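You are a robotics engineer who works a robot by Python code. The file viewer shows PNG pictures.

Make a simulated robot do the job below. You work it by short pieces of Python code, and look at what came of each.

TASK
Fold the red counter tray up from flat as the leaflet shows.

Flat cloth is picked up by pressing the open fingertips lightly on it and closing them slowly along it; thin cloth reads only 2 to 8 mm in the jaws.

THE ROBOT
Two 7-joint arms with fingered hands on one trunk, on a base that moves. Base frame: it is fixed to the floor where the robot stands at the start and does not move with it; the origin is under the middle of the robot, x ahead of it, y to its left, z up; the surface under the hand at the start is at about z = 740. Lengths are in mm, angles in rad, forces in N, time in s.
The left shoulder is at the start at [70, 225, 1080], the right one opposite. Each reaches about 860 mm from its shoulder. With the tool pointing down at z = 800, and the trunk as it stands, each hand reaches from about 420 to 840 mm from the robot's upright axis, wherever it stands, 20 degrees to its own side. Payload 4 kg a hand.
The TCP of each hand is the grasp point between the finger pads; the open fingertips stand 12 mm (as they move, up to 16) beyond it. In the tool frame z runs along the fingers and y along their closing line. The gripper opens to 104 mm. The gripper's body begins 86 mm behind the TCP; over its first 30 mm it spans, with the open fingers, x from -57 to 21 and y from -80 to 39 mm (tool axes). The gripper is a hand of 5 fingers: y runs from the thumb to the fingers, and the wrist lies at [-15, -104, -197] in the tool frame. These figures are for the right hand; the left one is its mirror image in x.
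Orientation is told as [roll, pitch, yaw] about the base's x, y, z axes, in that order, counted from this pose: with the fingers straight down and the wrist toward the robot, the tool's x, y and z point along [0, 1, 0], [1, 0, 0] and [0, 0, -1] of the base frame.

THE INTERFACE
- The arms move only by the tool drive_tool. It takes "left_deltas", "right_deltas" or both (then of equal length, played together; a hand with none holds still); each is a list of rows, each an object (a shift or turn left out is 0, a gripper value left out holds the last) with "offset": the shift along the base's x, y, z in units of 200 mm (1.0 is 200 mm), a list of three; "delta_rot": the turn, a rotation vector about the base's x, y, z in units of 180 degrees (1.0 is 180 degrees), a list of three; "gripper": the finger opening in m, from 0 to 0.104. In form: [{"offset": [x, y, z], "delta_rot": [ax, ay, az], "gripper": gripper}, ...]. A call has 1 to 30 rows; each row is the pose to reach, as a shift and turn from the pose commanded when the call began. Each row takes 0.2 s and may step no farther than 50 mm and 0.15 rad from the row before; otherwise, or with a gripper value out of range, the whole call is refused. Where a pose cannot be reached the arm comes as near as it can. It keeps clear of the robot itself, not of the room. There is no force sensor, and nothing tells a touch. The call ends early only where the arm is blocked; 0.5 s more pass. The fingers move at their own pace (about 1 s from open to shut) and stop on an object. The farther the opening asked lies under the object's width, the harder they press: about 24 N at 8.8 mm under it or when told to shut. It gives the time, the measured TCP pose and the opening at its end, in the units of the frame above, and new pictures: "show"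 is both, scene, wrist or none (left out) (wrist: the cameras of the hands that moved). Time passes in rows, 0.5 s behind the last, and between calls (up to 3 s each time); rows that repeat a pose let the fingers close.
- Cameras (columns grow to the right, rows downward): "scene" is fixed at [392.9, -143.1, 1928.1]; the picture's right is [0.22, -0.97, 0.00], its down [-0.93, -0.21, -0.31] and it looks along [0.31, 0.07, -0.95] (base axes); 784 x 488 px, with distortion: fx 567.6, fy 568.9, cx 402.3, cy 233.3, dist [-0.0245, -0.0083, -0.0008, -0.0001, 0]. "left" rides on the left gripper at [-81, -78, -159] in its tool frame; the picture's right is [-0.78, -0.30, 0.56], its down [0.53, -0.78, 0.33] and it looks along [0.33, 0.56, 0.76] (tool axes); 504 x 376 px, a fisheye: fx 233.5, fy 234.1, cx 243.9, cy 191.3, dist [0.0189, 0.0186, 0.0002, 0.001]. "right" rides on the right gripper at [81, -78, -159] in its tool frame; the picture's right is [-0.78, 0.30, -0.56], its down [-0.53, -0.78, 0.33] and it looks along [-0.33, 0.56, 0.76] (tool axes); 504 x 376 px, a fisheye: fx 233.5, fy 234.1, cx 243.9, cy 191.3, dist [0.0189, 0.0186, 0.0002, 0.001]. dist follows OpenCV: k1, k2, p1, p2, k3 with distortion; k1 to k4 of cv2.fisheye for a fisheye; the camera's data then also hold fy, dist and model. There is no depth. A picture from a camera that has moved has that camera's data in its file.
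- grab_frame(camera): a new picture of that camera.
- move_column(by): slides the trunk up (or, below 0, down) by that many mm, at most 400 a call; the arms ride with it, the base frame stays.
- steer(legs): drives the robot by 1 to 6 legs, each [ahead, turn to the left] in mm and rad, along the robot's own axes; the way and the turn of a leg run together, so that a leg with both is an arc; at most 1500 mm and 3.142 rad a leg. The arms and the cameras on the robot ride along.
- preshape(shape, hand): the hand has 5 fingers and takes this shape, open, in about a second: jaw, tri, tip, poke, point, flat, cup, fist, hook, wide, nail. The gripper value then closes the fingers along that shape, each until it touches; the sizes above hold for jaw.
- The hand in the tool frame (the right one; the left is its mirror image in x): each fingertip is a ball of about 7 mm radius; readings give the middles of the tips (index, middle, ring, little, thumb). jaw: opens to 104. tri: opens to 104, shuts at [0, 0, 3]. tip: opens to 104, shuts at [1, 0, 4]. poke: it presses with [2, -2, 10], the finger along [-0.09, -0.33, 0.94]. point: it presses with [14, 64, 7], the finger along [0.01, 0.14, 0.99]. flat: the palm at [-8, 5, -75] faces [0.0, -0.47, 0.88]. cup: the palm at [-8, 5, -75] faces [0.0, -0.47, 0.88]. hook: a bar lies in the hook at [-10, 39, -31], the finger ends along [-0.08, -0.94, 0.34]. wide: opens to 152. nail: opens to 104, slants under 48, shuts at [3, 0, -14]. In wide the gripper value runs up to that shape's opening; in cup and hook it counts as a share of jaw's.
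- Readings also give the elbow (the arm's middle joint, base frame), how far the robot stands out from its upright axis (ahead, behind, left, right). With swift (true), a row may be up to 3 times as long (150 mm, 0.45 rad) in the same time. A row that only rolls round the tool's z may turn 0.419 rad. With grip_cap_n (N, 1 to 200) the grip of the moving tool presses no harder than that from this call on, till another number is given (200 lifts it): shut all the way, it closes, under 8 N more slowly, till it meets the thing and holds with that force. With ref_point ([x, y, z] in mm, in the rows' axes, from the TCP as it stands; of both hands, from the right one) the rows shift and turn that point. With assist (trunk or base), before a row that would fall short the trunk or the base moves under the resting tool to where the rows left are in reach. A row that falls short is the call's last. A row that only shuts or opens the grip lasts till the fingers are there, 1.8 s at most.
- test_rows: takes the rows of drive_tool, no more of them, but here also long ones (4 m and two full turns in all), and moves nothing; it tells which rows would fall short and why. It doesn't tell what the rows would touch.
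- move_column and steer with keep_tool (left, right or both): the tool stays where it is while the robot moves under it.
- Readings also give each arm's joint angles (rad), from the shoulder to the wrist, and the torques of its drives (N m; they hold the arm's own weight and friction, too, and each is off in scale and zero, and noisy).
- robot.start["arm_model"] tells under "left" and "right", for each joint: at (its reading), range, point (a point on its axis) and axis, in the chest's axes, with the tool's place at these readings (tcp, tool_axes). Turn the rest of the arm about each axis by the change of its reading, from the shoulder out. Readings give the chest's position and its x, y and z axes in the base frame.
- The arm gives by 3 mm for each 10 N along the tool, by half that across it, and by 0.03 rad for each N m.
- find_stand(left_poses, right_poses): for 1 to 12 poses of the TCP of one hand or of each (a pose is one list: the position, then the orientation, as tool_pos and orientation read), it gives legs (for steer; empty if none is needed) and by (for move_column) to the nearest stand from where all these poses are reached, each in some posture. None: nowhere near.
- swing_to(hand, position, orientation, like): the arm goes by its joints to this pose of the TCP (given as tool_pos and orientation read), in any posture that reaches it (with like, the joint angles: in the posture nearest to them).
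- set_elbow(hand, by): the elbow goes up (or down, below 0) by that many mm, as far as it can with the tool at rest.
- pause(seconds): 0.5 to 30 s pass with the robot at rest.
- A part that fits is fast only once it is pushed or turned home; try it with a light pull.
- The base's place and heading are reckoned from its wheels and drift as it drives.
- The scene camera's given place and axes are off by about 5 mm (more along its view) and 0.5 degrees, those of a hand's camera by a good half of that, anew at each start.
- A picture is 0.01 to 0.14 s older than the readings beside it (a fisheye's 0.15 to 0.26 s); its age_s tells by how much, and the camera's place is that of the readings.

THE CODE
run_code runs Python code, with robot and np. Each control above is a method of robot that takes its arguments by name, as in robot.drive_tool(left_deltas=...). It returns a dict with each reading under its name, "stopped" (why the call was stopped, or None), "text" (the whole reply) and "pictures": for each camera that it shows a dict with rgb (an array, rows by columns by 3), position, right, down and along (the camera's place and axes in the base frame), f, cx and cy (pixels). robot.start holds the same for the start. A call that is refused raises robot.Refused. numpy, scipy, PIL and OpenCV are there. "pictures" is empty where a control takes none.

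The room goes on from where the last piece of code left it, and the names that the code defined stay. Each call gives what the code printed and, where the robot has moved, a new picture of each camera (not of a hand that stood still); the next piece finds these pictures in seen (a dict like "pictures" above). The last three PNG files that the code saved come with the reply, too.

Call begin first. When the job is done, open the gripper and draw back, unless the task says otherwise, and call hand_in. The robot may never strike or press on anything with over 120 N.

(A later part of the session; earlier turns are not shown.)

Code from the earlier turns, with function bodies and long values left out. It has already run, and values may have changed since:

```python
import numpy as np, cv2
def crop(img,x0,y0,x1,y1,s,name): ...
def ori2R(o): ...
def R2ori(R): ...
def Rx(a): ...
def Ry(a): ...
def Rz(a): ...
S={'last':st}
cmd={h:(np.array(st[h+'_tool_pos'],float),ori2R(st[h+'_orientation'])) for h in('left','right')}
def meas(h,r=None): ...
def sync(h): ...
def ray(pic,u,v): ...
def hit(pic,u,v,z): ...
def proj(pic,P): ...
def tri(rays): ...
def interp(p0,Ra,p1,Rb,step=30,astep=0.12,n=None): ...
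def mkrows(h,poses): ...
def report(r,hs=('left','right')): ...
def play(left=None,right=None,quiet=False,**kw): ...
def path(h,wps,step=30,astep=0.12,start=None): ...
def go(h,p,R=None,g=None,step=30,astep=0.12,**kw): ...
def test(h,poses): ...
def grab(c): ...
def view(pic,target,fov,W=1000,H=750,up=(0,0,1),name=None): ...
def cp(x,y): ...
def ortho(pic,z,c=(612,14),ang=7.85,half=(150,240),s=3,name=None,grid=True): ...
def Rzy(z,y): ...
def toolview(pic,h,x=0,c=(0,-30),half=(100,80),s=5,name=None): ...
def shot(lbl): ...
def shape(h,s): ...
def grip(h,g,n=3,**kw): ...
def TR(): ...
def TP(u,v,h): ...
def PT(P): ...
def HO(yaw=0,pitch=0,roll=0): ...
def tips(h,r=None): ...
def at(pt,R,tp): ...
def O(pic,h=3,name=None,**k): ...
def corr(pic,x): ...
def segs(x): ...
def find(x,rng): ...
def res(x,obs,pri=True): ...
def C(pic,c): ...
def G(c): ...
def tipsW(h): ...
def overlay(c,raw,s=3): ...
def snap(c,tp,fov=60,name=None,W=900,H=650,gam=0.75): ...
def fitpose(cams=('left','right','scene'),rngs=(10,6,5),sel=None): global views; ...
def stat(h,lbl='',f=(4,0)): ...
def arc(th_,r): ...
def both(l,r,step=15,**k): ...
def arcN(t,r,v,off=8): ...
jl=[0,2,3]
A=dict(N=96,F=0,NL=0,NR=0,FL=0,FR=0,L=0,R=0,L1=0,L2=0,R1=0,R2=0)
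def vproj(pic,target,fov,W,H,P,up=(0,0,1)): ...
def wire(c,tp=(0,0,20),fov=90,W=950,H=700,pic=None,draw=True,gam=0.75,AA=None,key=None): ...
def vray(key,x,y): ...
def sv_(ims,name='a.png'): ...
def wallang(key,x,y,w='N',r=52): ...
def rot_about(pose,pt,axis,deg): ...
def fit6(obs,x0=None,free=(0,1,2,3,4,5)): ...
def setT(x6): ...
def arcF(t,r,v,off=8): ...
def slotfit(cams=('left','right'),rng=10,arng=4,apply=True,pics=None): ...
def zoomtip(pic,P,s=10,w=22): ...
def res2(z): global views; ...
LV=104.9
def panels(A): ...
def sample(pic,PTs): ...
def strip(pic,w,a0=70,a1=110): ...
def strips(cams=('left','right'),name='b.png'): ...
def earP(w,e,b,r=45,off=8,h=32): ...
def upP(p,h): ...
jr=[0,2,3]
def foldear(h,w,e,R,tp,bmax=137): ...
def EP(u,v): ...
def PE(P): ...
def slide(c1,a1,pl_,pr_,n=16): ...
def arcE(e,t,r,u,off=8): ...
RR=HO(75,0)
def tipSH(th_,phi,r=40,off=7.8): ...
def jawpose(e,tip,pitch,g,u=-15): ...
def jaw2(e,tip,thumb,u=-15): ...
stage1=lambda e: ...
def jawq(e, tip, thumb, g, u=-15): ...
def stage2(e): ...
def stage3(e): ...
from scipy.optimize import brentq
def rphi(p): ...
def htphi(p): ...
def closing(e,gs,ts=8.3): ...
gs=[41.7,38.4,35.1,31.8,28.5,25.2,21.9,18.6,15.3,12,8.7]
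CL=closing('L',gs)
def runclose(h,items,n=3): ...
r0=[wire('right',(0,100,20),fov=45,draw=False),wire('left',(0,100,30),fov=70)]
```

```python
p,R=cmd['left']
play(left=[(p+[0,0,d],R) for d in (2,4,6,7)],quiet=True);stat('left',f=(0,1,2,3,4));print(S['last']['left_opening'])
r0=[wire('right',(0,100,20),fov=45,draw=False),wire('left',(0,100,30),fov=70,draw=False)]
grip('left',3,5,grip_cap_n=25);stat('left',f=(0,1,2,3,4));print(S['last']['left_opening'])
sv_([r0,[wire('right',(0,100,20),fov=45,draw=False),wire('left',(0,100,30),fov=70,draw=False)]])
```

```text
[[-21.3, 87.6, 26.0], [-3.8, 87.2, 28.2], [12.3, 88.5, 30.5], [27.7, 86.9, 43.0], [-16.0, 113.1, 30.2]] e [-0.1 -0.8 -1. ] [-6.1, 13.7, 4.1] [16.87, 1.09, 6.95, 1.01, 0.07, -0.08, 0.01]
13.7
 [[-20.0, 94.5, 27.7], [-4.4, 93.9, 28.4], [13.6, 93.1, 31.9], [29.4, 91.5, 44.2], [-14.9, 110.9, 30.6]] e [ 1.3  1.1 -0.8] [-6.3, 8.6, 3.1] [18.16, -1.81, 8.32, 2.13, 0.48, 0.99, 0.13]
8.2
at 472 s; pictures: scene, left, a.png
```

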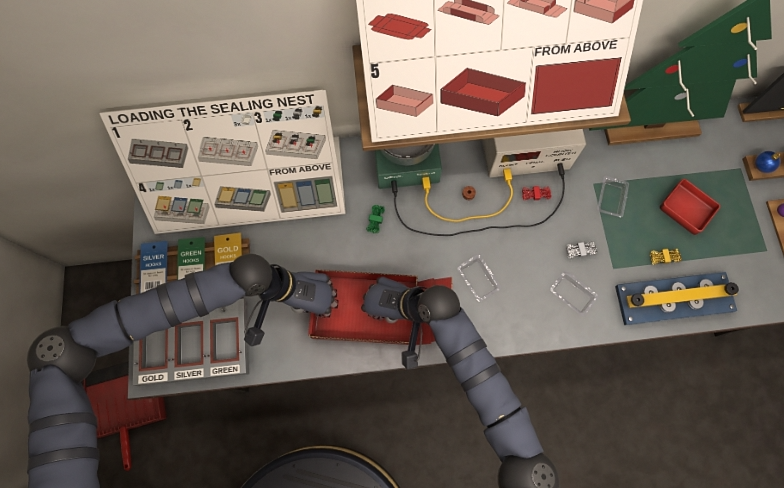

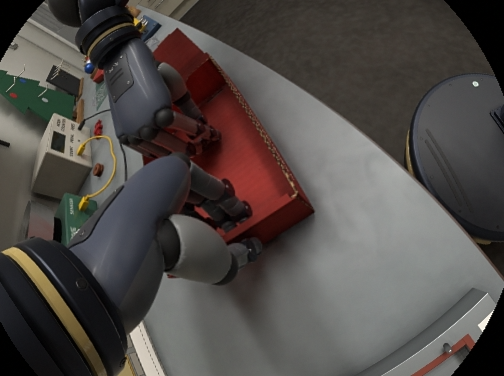

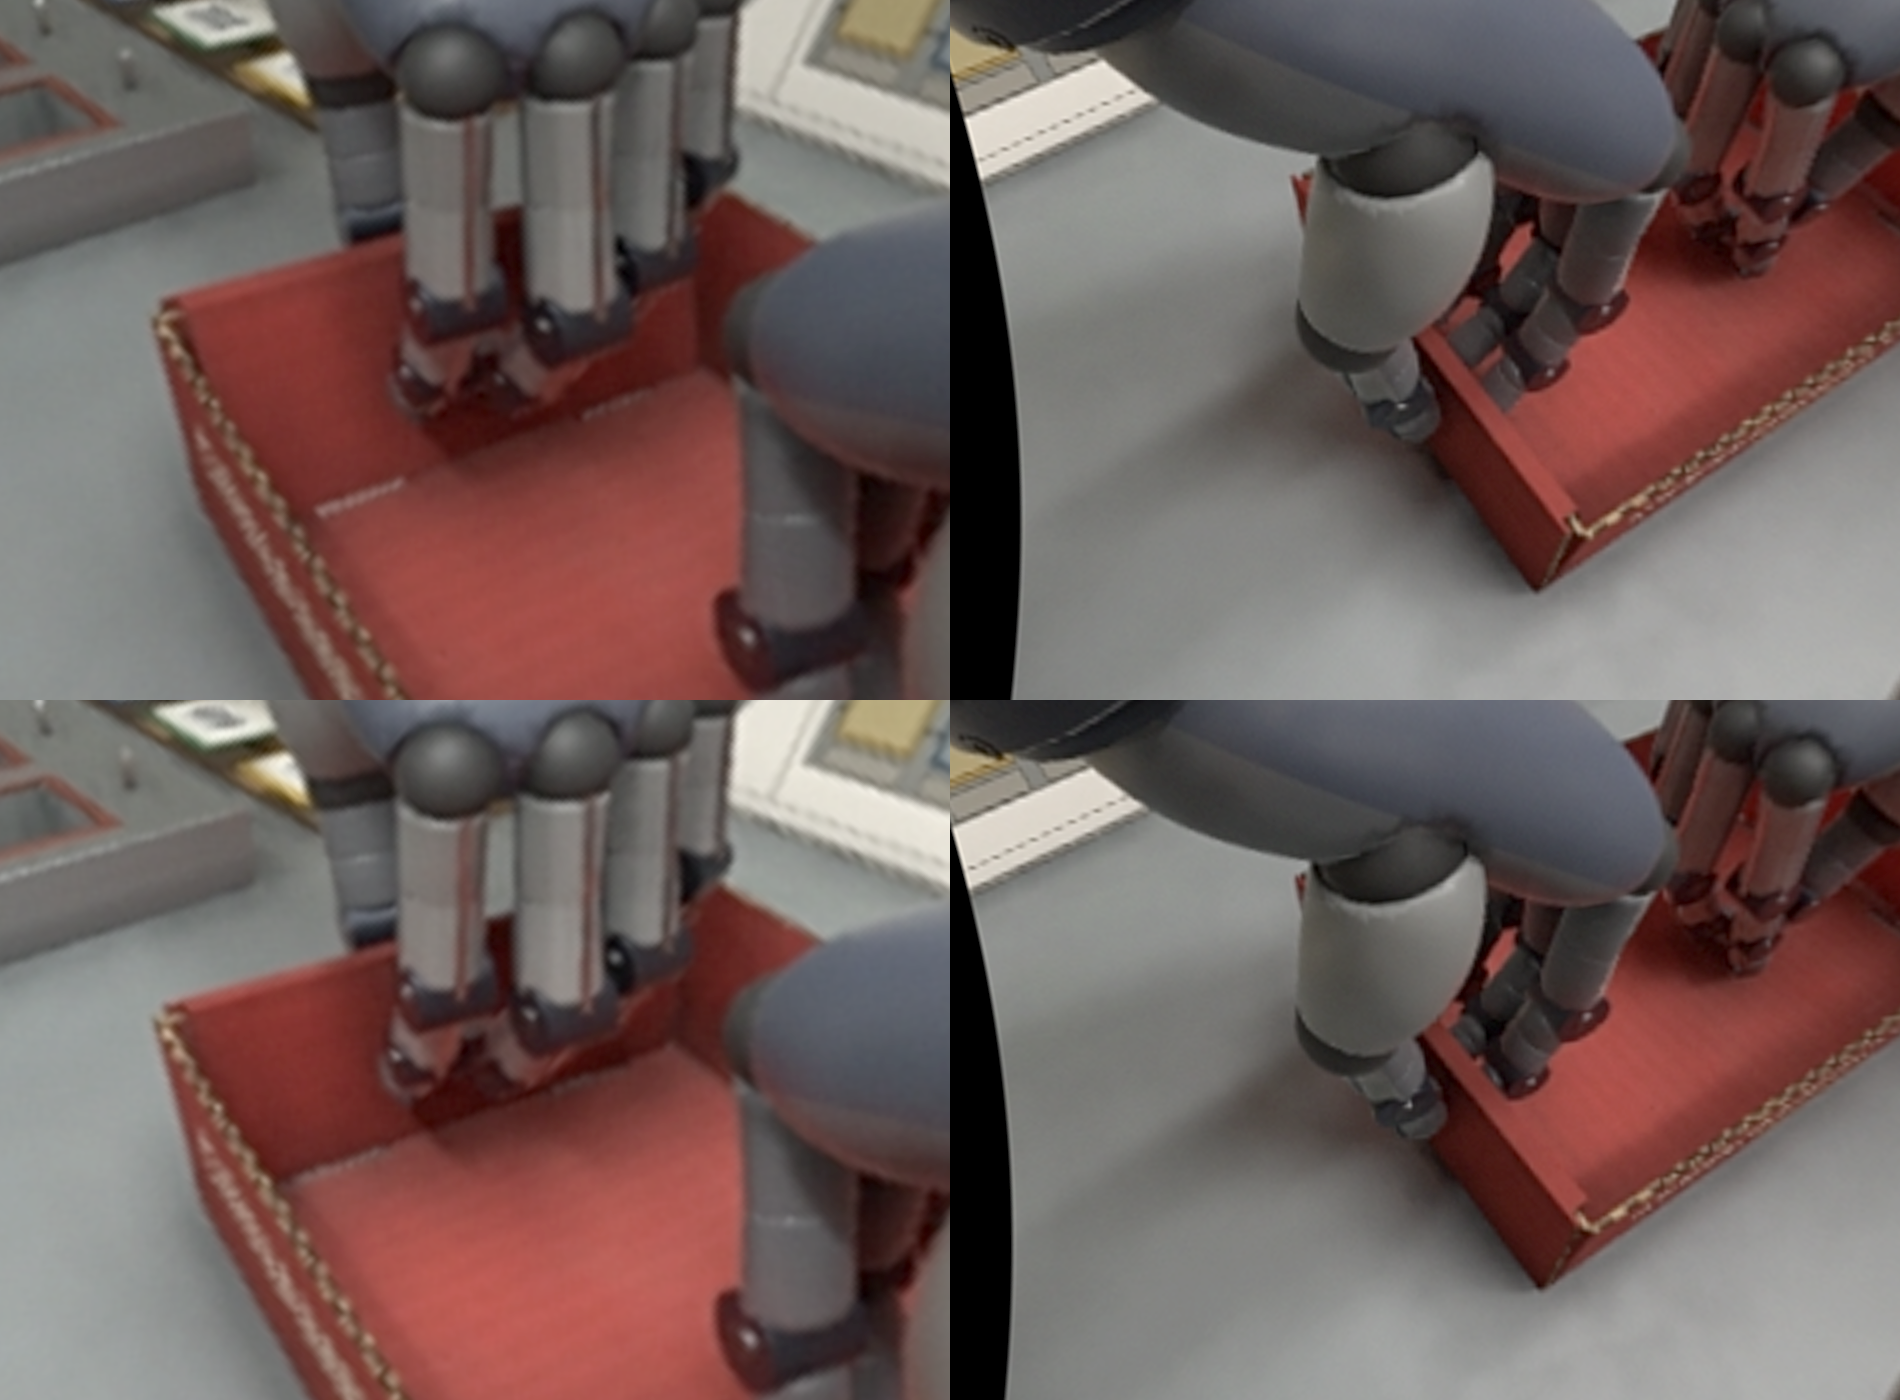

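```python
p,R=cmd['left']
play(left=[(p+[0,0,d],R,0) for d in (0,-1.5,-3,-3,-3)],quiet=True);stat('left',f=(0,1,2,3,4));print(S['last']['left_opening'])
r0=[wire('right',(0,100,20),fov=45,draw=False),wire('left',(0,100,30),fov=70,draw=False)]
play(left=[(p+[0,0,-1],R,g) for g in (6,6,10,10,14,14,18,18,22,22,26,26,30,30)],quiet=True);stat('left',f=(0,1,2,3,4));print(S['last']['left_opening'])
sv_([r0,[wire('right',(0,100,20),fov=45,draw=False),wire('left',(0,100,30),fov=70,draw=False)]])
```

```text
[[-19.3, 94.8, 27.9], [-2.5, 94.5, 29.7], [14.5, 94.0, 31.9], [28.7, 92.3, 43.8], [-15.1, 110.5, 30.7]] e [1.1 0.6 2.3] [-5.4, 7.8, 3.1] [15.74, -1.76, 6.58, 1.41, 0.13, 1.08, 0.03]
5.4
 [[-19.5, 78.7, 24.1], [-2.8, 80.0, 24.3], [14.1, 77.5, 28.8], [28.4, 74.2, 40.3], [-13.4, 122.8, 29.6]] e [ 1.  -0.9 -0.5] [-5.4, 22.7, 4.4] [16.69, -0.22, 6.98, 1.62, 0.24, 0.5, 0.05]
26.3
at 477 s; pictures: scene, left, a.png
```

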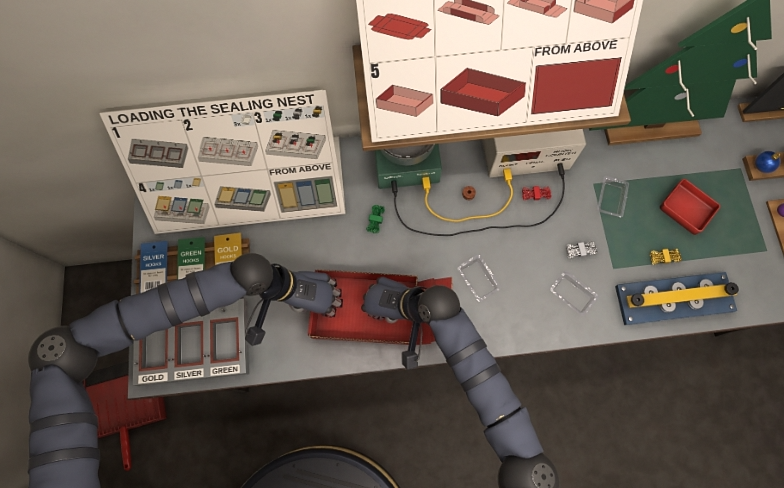

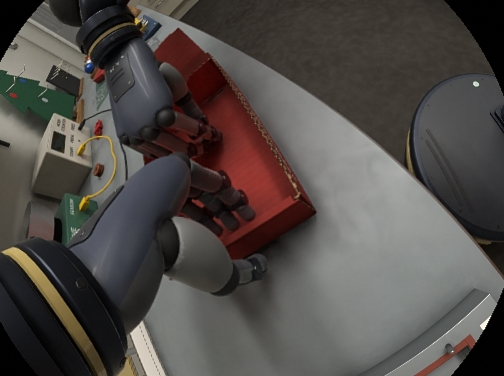

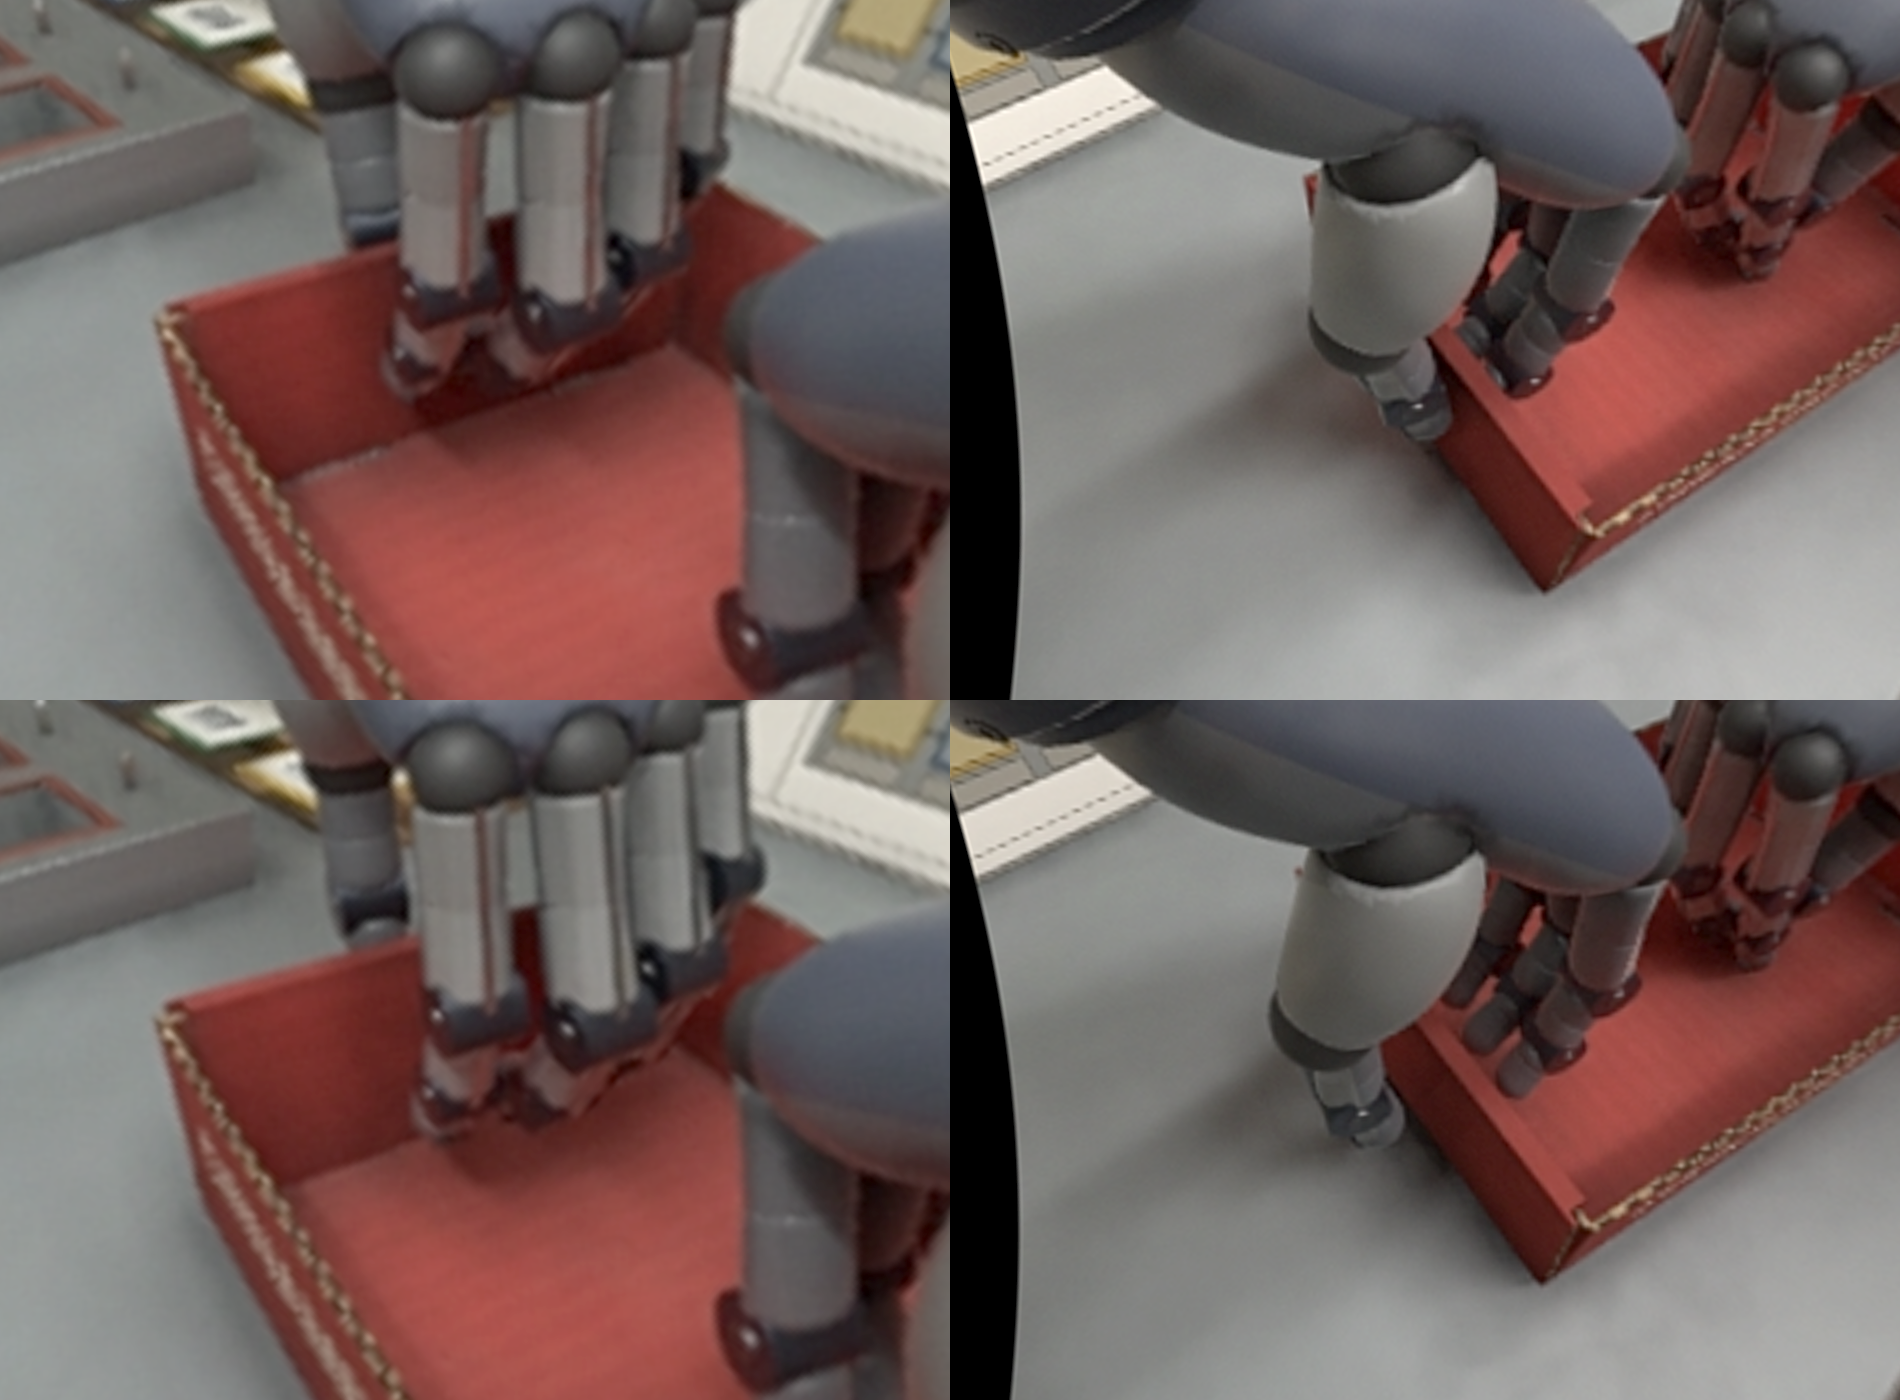

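```python
p,R=cmd['left']
play(left=path('left',[(p+[0,0,75],R)],step=12),right=path('right',[(at((-12,-35,30),RR,jr),RR),(at((-12,-35,125),RR,jr),RR),(TP(-15,-150,175),HO(80,-10))],step=15),quiet=True,grip_cap_n=200)
grip('left',2,8);grip('right',45,5)
RL=HO(-85,0)
play(left=path('left',[(at((-10,35,100),RL,jl),RL),(at((-10,35,14),RL,jl),RL)],step=18),quiet=True)
go('left',at((-10,35,3),RL,jl),RL,step=3,quiet=True);stat('left',f=(0,1,2,3,4))
s1=stage1('R');CR=closing('R',gs)
pre=jawpose('R',tipSH(47,8,45)+[26,-2],-35,45);pre0=jawpose('R',tipSH(47,8,45)+[26,65],-35,45)
test('right',[pre0,pre,s1[0],s1[6],s1[-1],stage2('R')[-1],CR[3][1],CR[-1][1]])
sv_([[wire('right',(0,-40,20),fov=90),wire('left',(0,-20,20),fov=100)]])
strips()
```

```text
[[-13.9, 38.9, 12.1], [4.6, 33.2, 10.9], [20.8, 35.4, 13.3], [35.1, 34.4, 28.0], [-5.9, 31.1, 16.2]] e [ 2.1 -0.4  8.4] [-5.6, -2.9, 2.2] [12.14, 0.34, 3.32, -0.9, -0.82, -0.21, -0.17]
right hand would fall short: row 2 (row 2: the arm is stretched; short by 18.0 mm and 0.0 rad; another posture of the arm reaches the last pose; with assist the robot looks for a place from which the rows are in reach)
right fingertips at the last pose, as now bent (base frame): [[574.0, -92.0, 759.0], [591.0, -90.0, 759.0], [608.0, -86.0, 763.0], [622.0, -80.0, 775.0], [590.0, -150.0, 767.0]]
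at 490 s; pictures: scene, right, left, a.png, b.png
```

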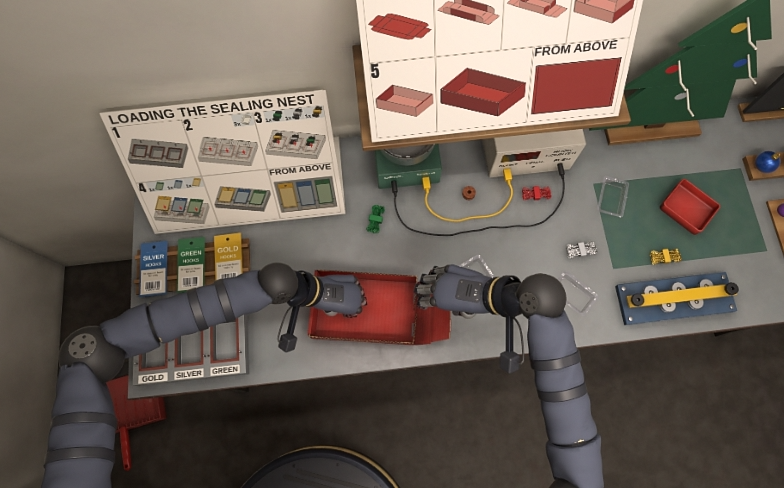

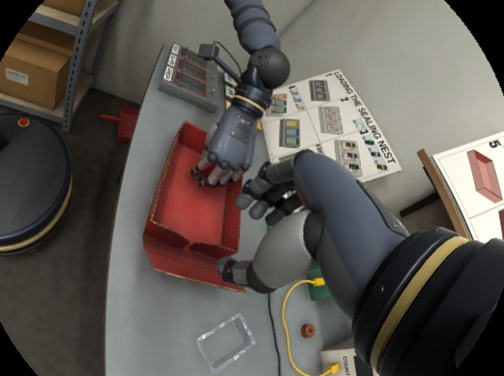

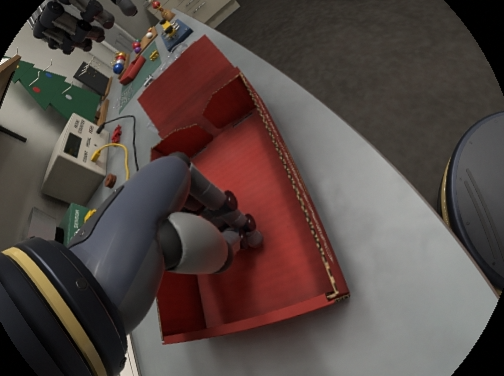

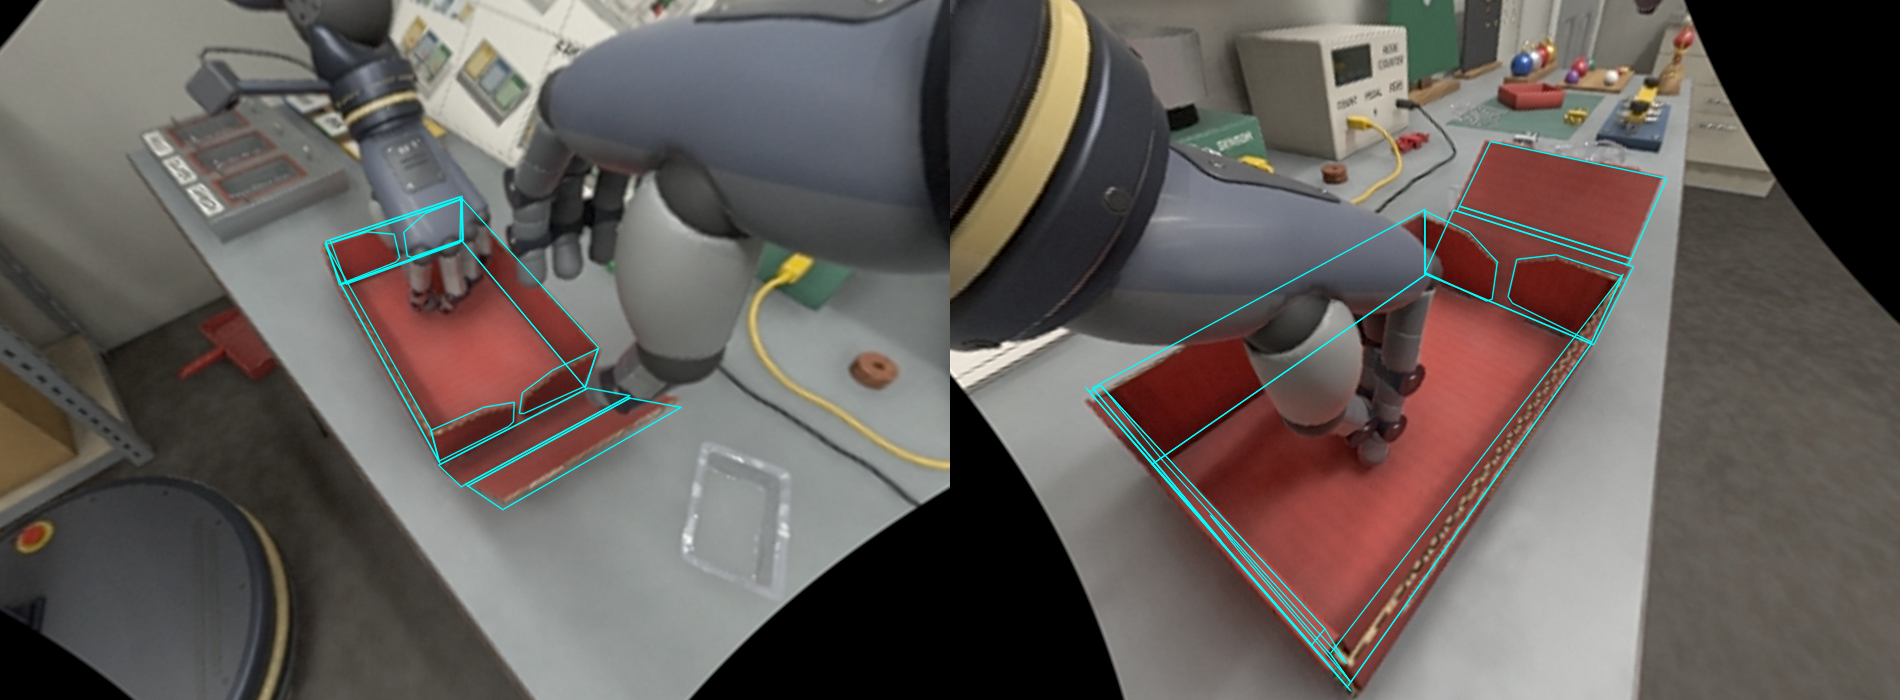

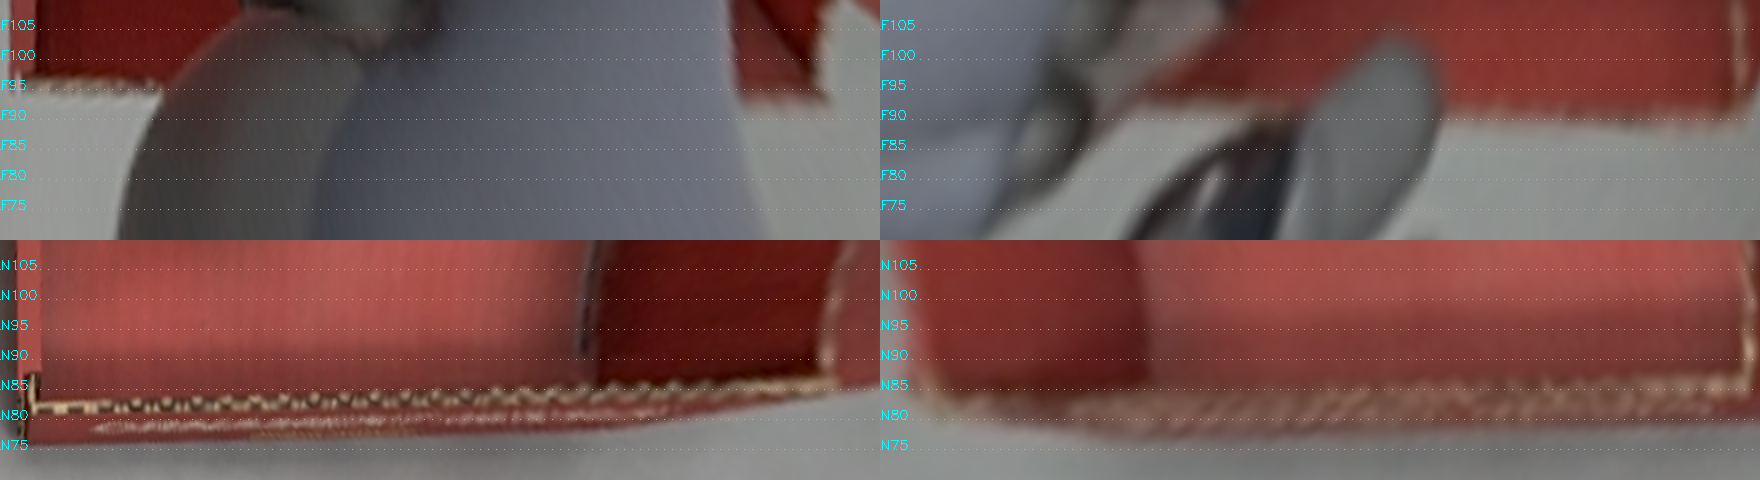

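```python
setT([-2,0,0,0,0,0.9]);A.update(N=87,F=90.5,R=50)
def jawposeY(e,tip,pitch,g,yaw,u=-15):
    sv=1 if e=='L' else -1;R=HO(-yaw*sv,pitch)
    return (at((u,sv*(LV+tip[0]),tip[1]),R,[0,g/2+7,3.3]),R,g)
tab=((47,8,45,72),(52,12,44,74),(58,15,43,77),(64,17,42,80),(70,18,42,83),(76,19,42,86),(82,20,42,88),(88,21,42,90),(90,28,41,90),(90,36,41,90),(90,44,40,90),(90,52,40,90))
s1=[jawposeY('R',tipSH(t,p,r),-35,45,y) for t,p,r,y in tab];CR=closing('R',gs)
pre=jawposeY('R',tipSH(47,8,45)+[26,-2],-35,45,70);pre0=jawposeY('R',tipSH(47,8,45)+[26,65],-35,45,70)
test('right',[pre0,pre]+s1+[stage2('R')[-1],CR[3][1],CR[-1][1]])
```

```text
{'c': array([581.44434637, -17.44043495]), 'a': np.float64(9.9), 'z': 740.0}
every row is in reach
right fingertips at the last pose, as now bent (base frame): [[574.0, -92.0, 759.0], [591.0, -90.0, 759.0], [607.0, -86.0, 763.0], [621.0, -80.0, 775.0], [590.0, -150.0, 767.0]]
at 490 s; pictures: scene
```

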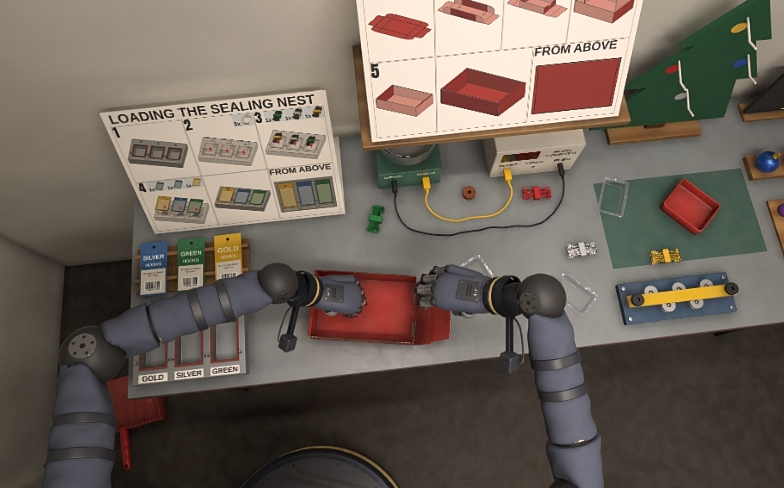

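```python
play(right=path('right',[pre0,pre],step=15));stat('right',f=(0,1,2,3,4))
r0=[wire('right',(0,-140,40),fov=80),wire('left',(0,-130,40),fov=60)]
play(right=path('right',[s1[0]],step=8)+s1[1:8]);stat('right',f=(0,1,2,3,4))
A.update(R=88,R1=11,R2=11)
sv_([r0,[wire('right',(0,-100,50),fov=80),wire('left',(0,-110,50),fov=60)]])
```

```text
right pos [ 597.5 -244.4  800.5] err [ 0.7 -0.2  1.7] aerr [-0.1 -0.1  0.1] open 43.8 q [0.862, 0.752, -0.771, 0.986, 2.278, -1.339, -1.566] elb [267.8, -440.3, 930.8]
 [[-19.5, -199.7, 74.5], [-3.6, -205.9, 74.1], [11.7, -213.2, 77.4], [24.1, -222.8, 88.2], [-31.0, -247.4, 40.8]] e [ 0.7 -0.3  1.7] [5.5, 29.6, 3.6] [18.52, 6.52, 2.23, 3.77, 1.04, 0.07, -0.12]
right pos [ 589.1 -144.1  827.3] err [ 0.8 -0.   1.6] aerr [-0.  -0.2 -0.3] open 44.0 q [1.033, 0.515, -0.862, 0.85, 2.213, -1.56, -1.59] elb [328.8, -374.9, 945.5]
 [[-20.2, -100.0, 100.0], [-2.7, -100.3, 100.9], [14.2, -102.0, 104.2], [29.0, -106.9, 115.1], [-14.5, -148.5, 67.6]] e [ 0.8 -0.2  1.6] [6.0, 28.7, 4.5] [20.0, 3.44, 1.88, 4.56, 1.16, 0.22, -0.18]
at 497 s; pictures: scene, right, a.png
```

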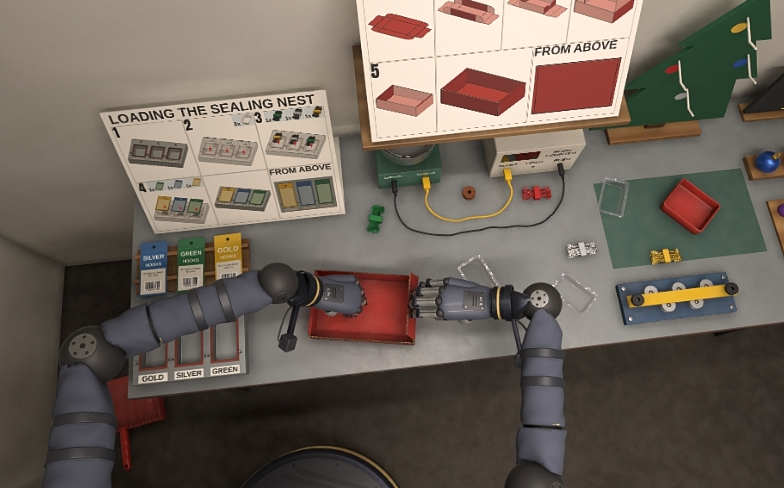

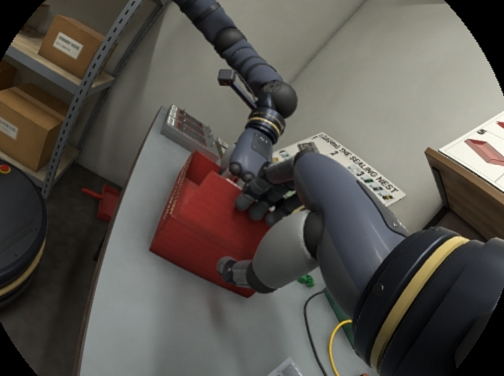

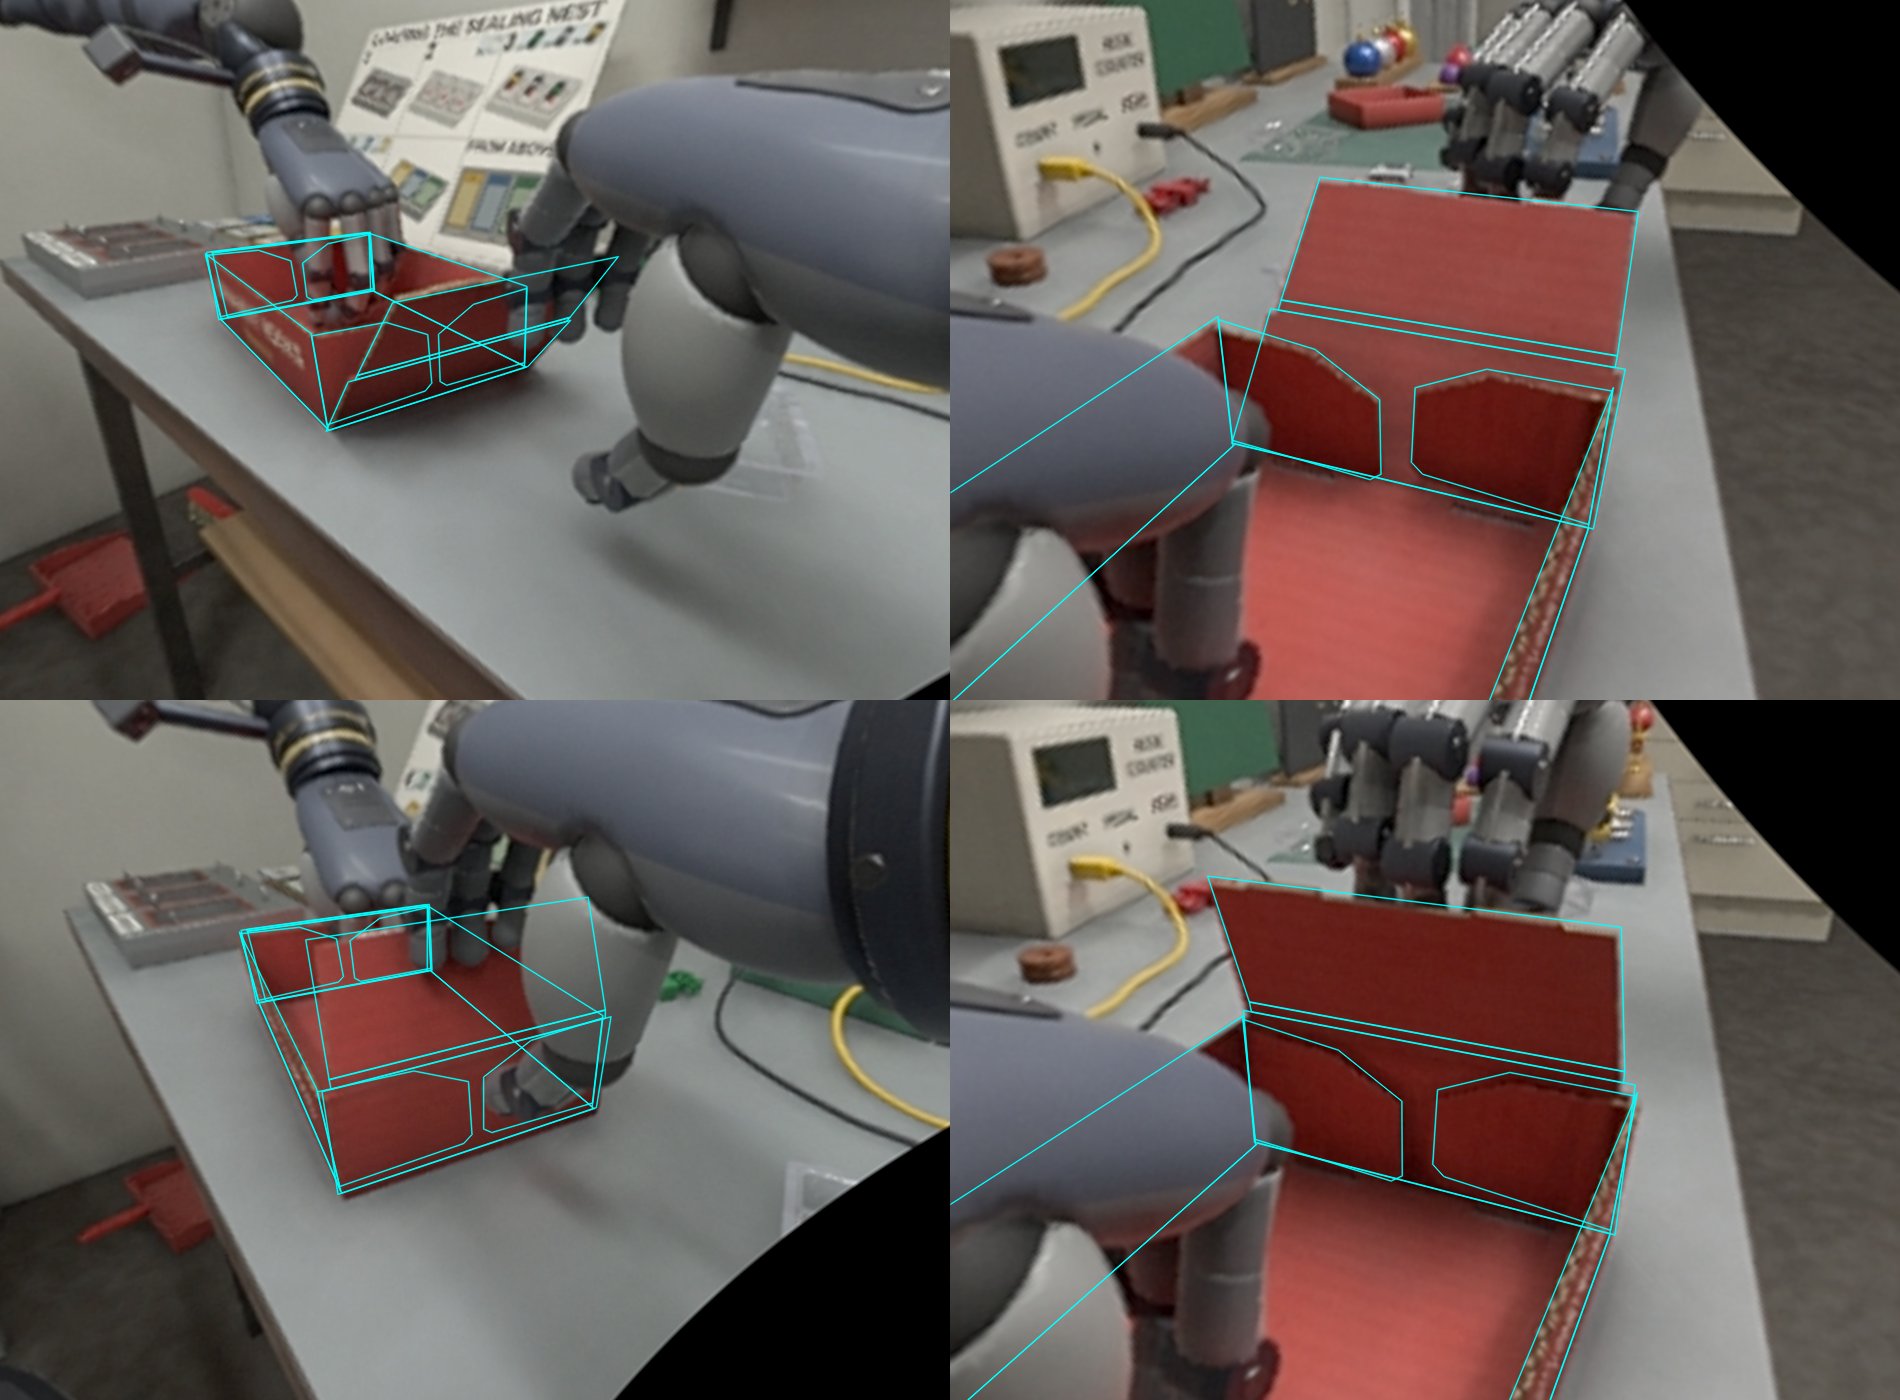

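```python
play(right=s1[8:]+stage2('R'),quiet=True);stat('right',f=(0,1,2,3,4))
A.update(R=90,R1=45,R2=45)
r0=[wire('right',(0,-90,40),fov=80),wire('left',(0,-90,40),fov=55)]
runclose('right',CR[:3])
A.update(R1=62,R2=63)
sv_([r0,[wire('right',(0,-90,40),fov=80),wire('left',(0,-90,30),fov=55)]])
```

```text
[[-21.7, -60.3, 64.5], [-4.9, -60.7, 64.2], [12.7, -63.0, 67.8], [27.6, -66.9, 79.0], [-15.2, -114.1, 34.9]] e [-0.7  0.7  0.7] [6.0, 30.2, 4.2] [19.81, 3.31, 1.64, 3.81, 0.83, 0.28, -0.12]
 [[-20.1, -69.1, 39.7], [-3.4, -67.1, 40.5], [11.8, -72.2, 42.3], [28.1, -72.6, 55.6], [-14.3, -113.5, 33.2]] e [ 0.3 -1.6  1.6] [5.5, 21.7, 4.1] [19.41, 1.64, 2.42, 2.95, 0.96, 0.59, -0.23]
open 33.0
at 501 s; pictures: scene, right, a.png
```

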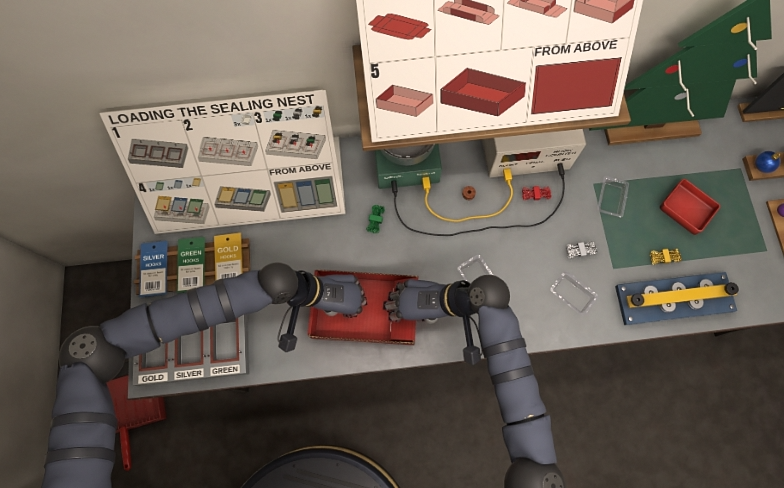

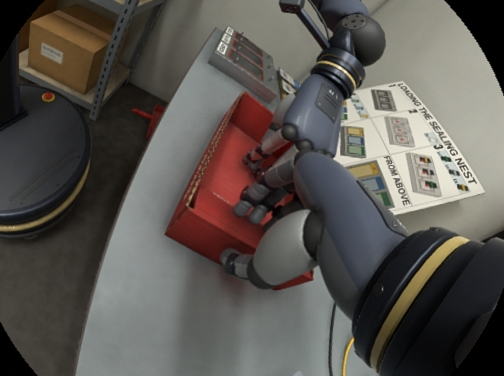

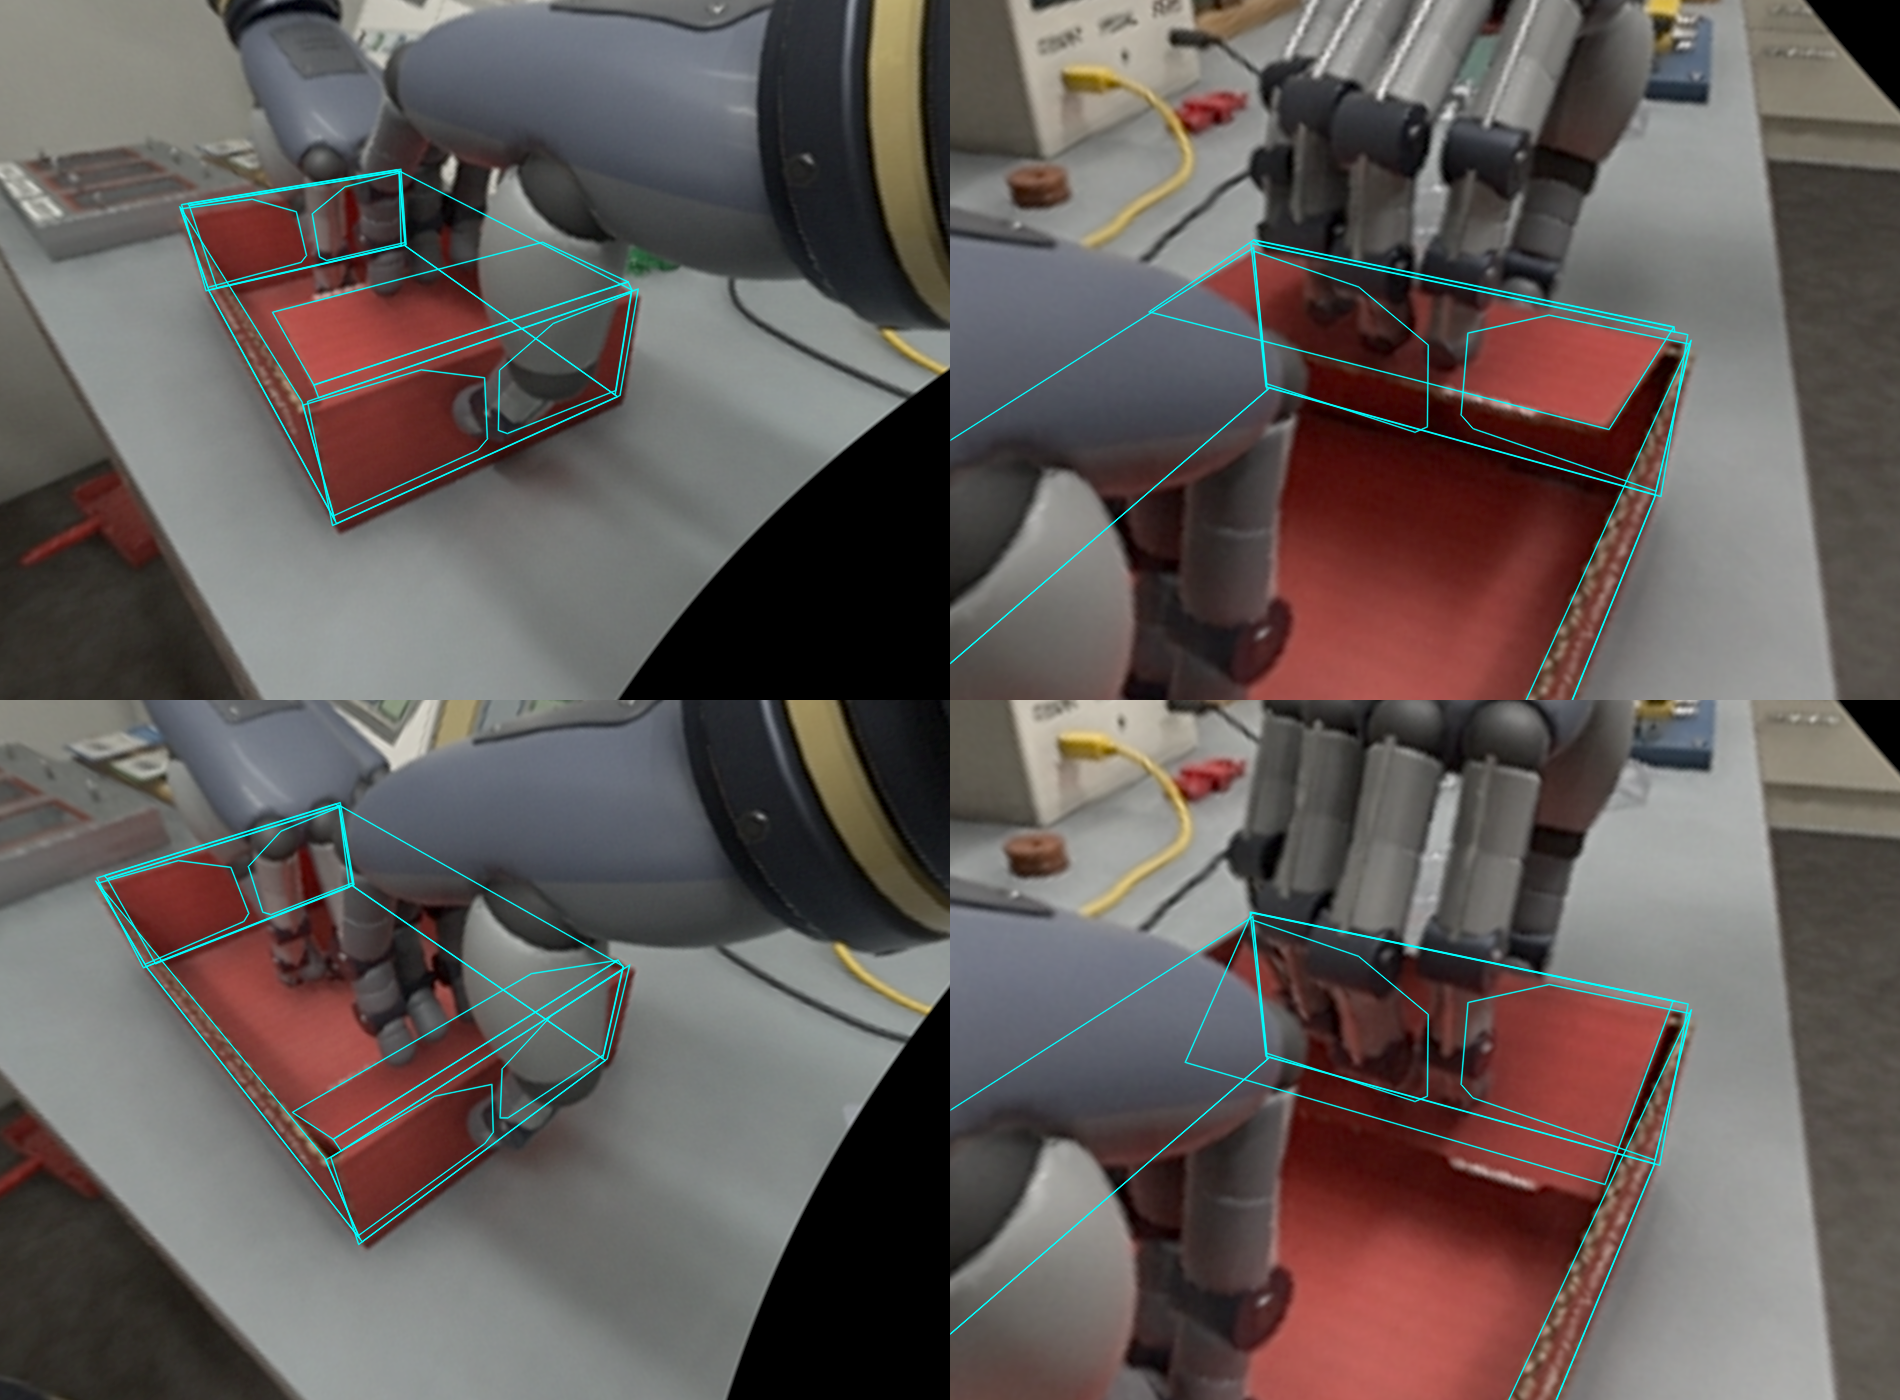

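```python
runclose('right',CR[3:7])
fin=[(p_,(q[0]+[0,0,dz],q[1],q[2])) for (p_,q),dz in zip(CR[7:],(1.5,3.5,5,6))]
runclose('right',fin)
r0=[wire('right',(0,-100,30),fov=70,draw=False),wire('left',(0,-100,20),fov=45,draw=False)]
grip('right',3,5,grip_cap_n=25);stat('right',f=(0,1,2,3,4));print(S['last']['right_opening'])
sv_([r0,[wire('right',(0,-100,30),fov=70,draw=False),wire('left',(0,-100,20),fov=45,draw=False)]])
```

```text
[[-21.0, -79.9, 27.9], [-3.5, -79.1, 28.5], [12.8, -80.3, 30.9], [27.9, -79.1, 44.4], [-14.1, -111.3, 30.0]] e [ 0.6 -0.3  2.3] [6.6, 15.7, 3.4] [18.63, 0.88, 2.52, 2.91, 0.72, 0.68, -0.21]
open 23.0
 [[-19.8, -88.4, 26.6], [-3.0, -87.8, 25.8], [15.0, -88.6, 30.6], [29.7, -89.4, 42.0], [-13.5, -112.9, 30.0]] e [ 1.6  0.9 -0.2] [6.4, 12.7, 3.4] [22.86, 4.0, 3.24, 0.95, -0.11, 0.07, -0.15]
open 11.6
 [[-20.6, -94.2, 27.1], [-3.1, -92.7, 28.3], [13.2, -92.4, 30.8], [28.6, -91.4, 41.7], [-14.1, -109.8, 29.8]] e [ 1.  -0.  -0.5] [6.6, 7.8, 3.1] [22.27, 0.07, 3.93, 3.15, 1.01, 1.0, -0.15]
8.1
at 508 s; pictures: scene, right, a.png
```

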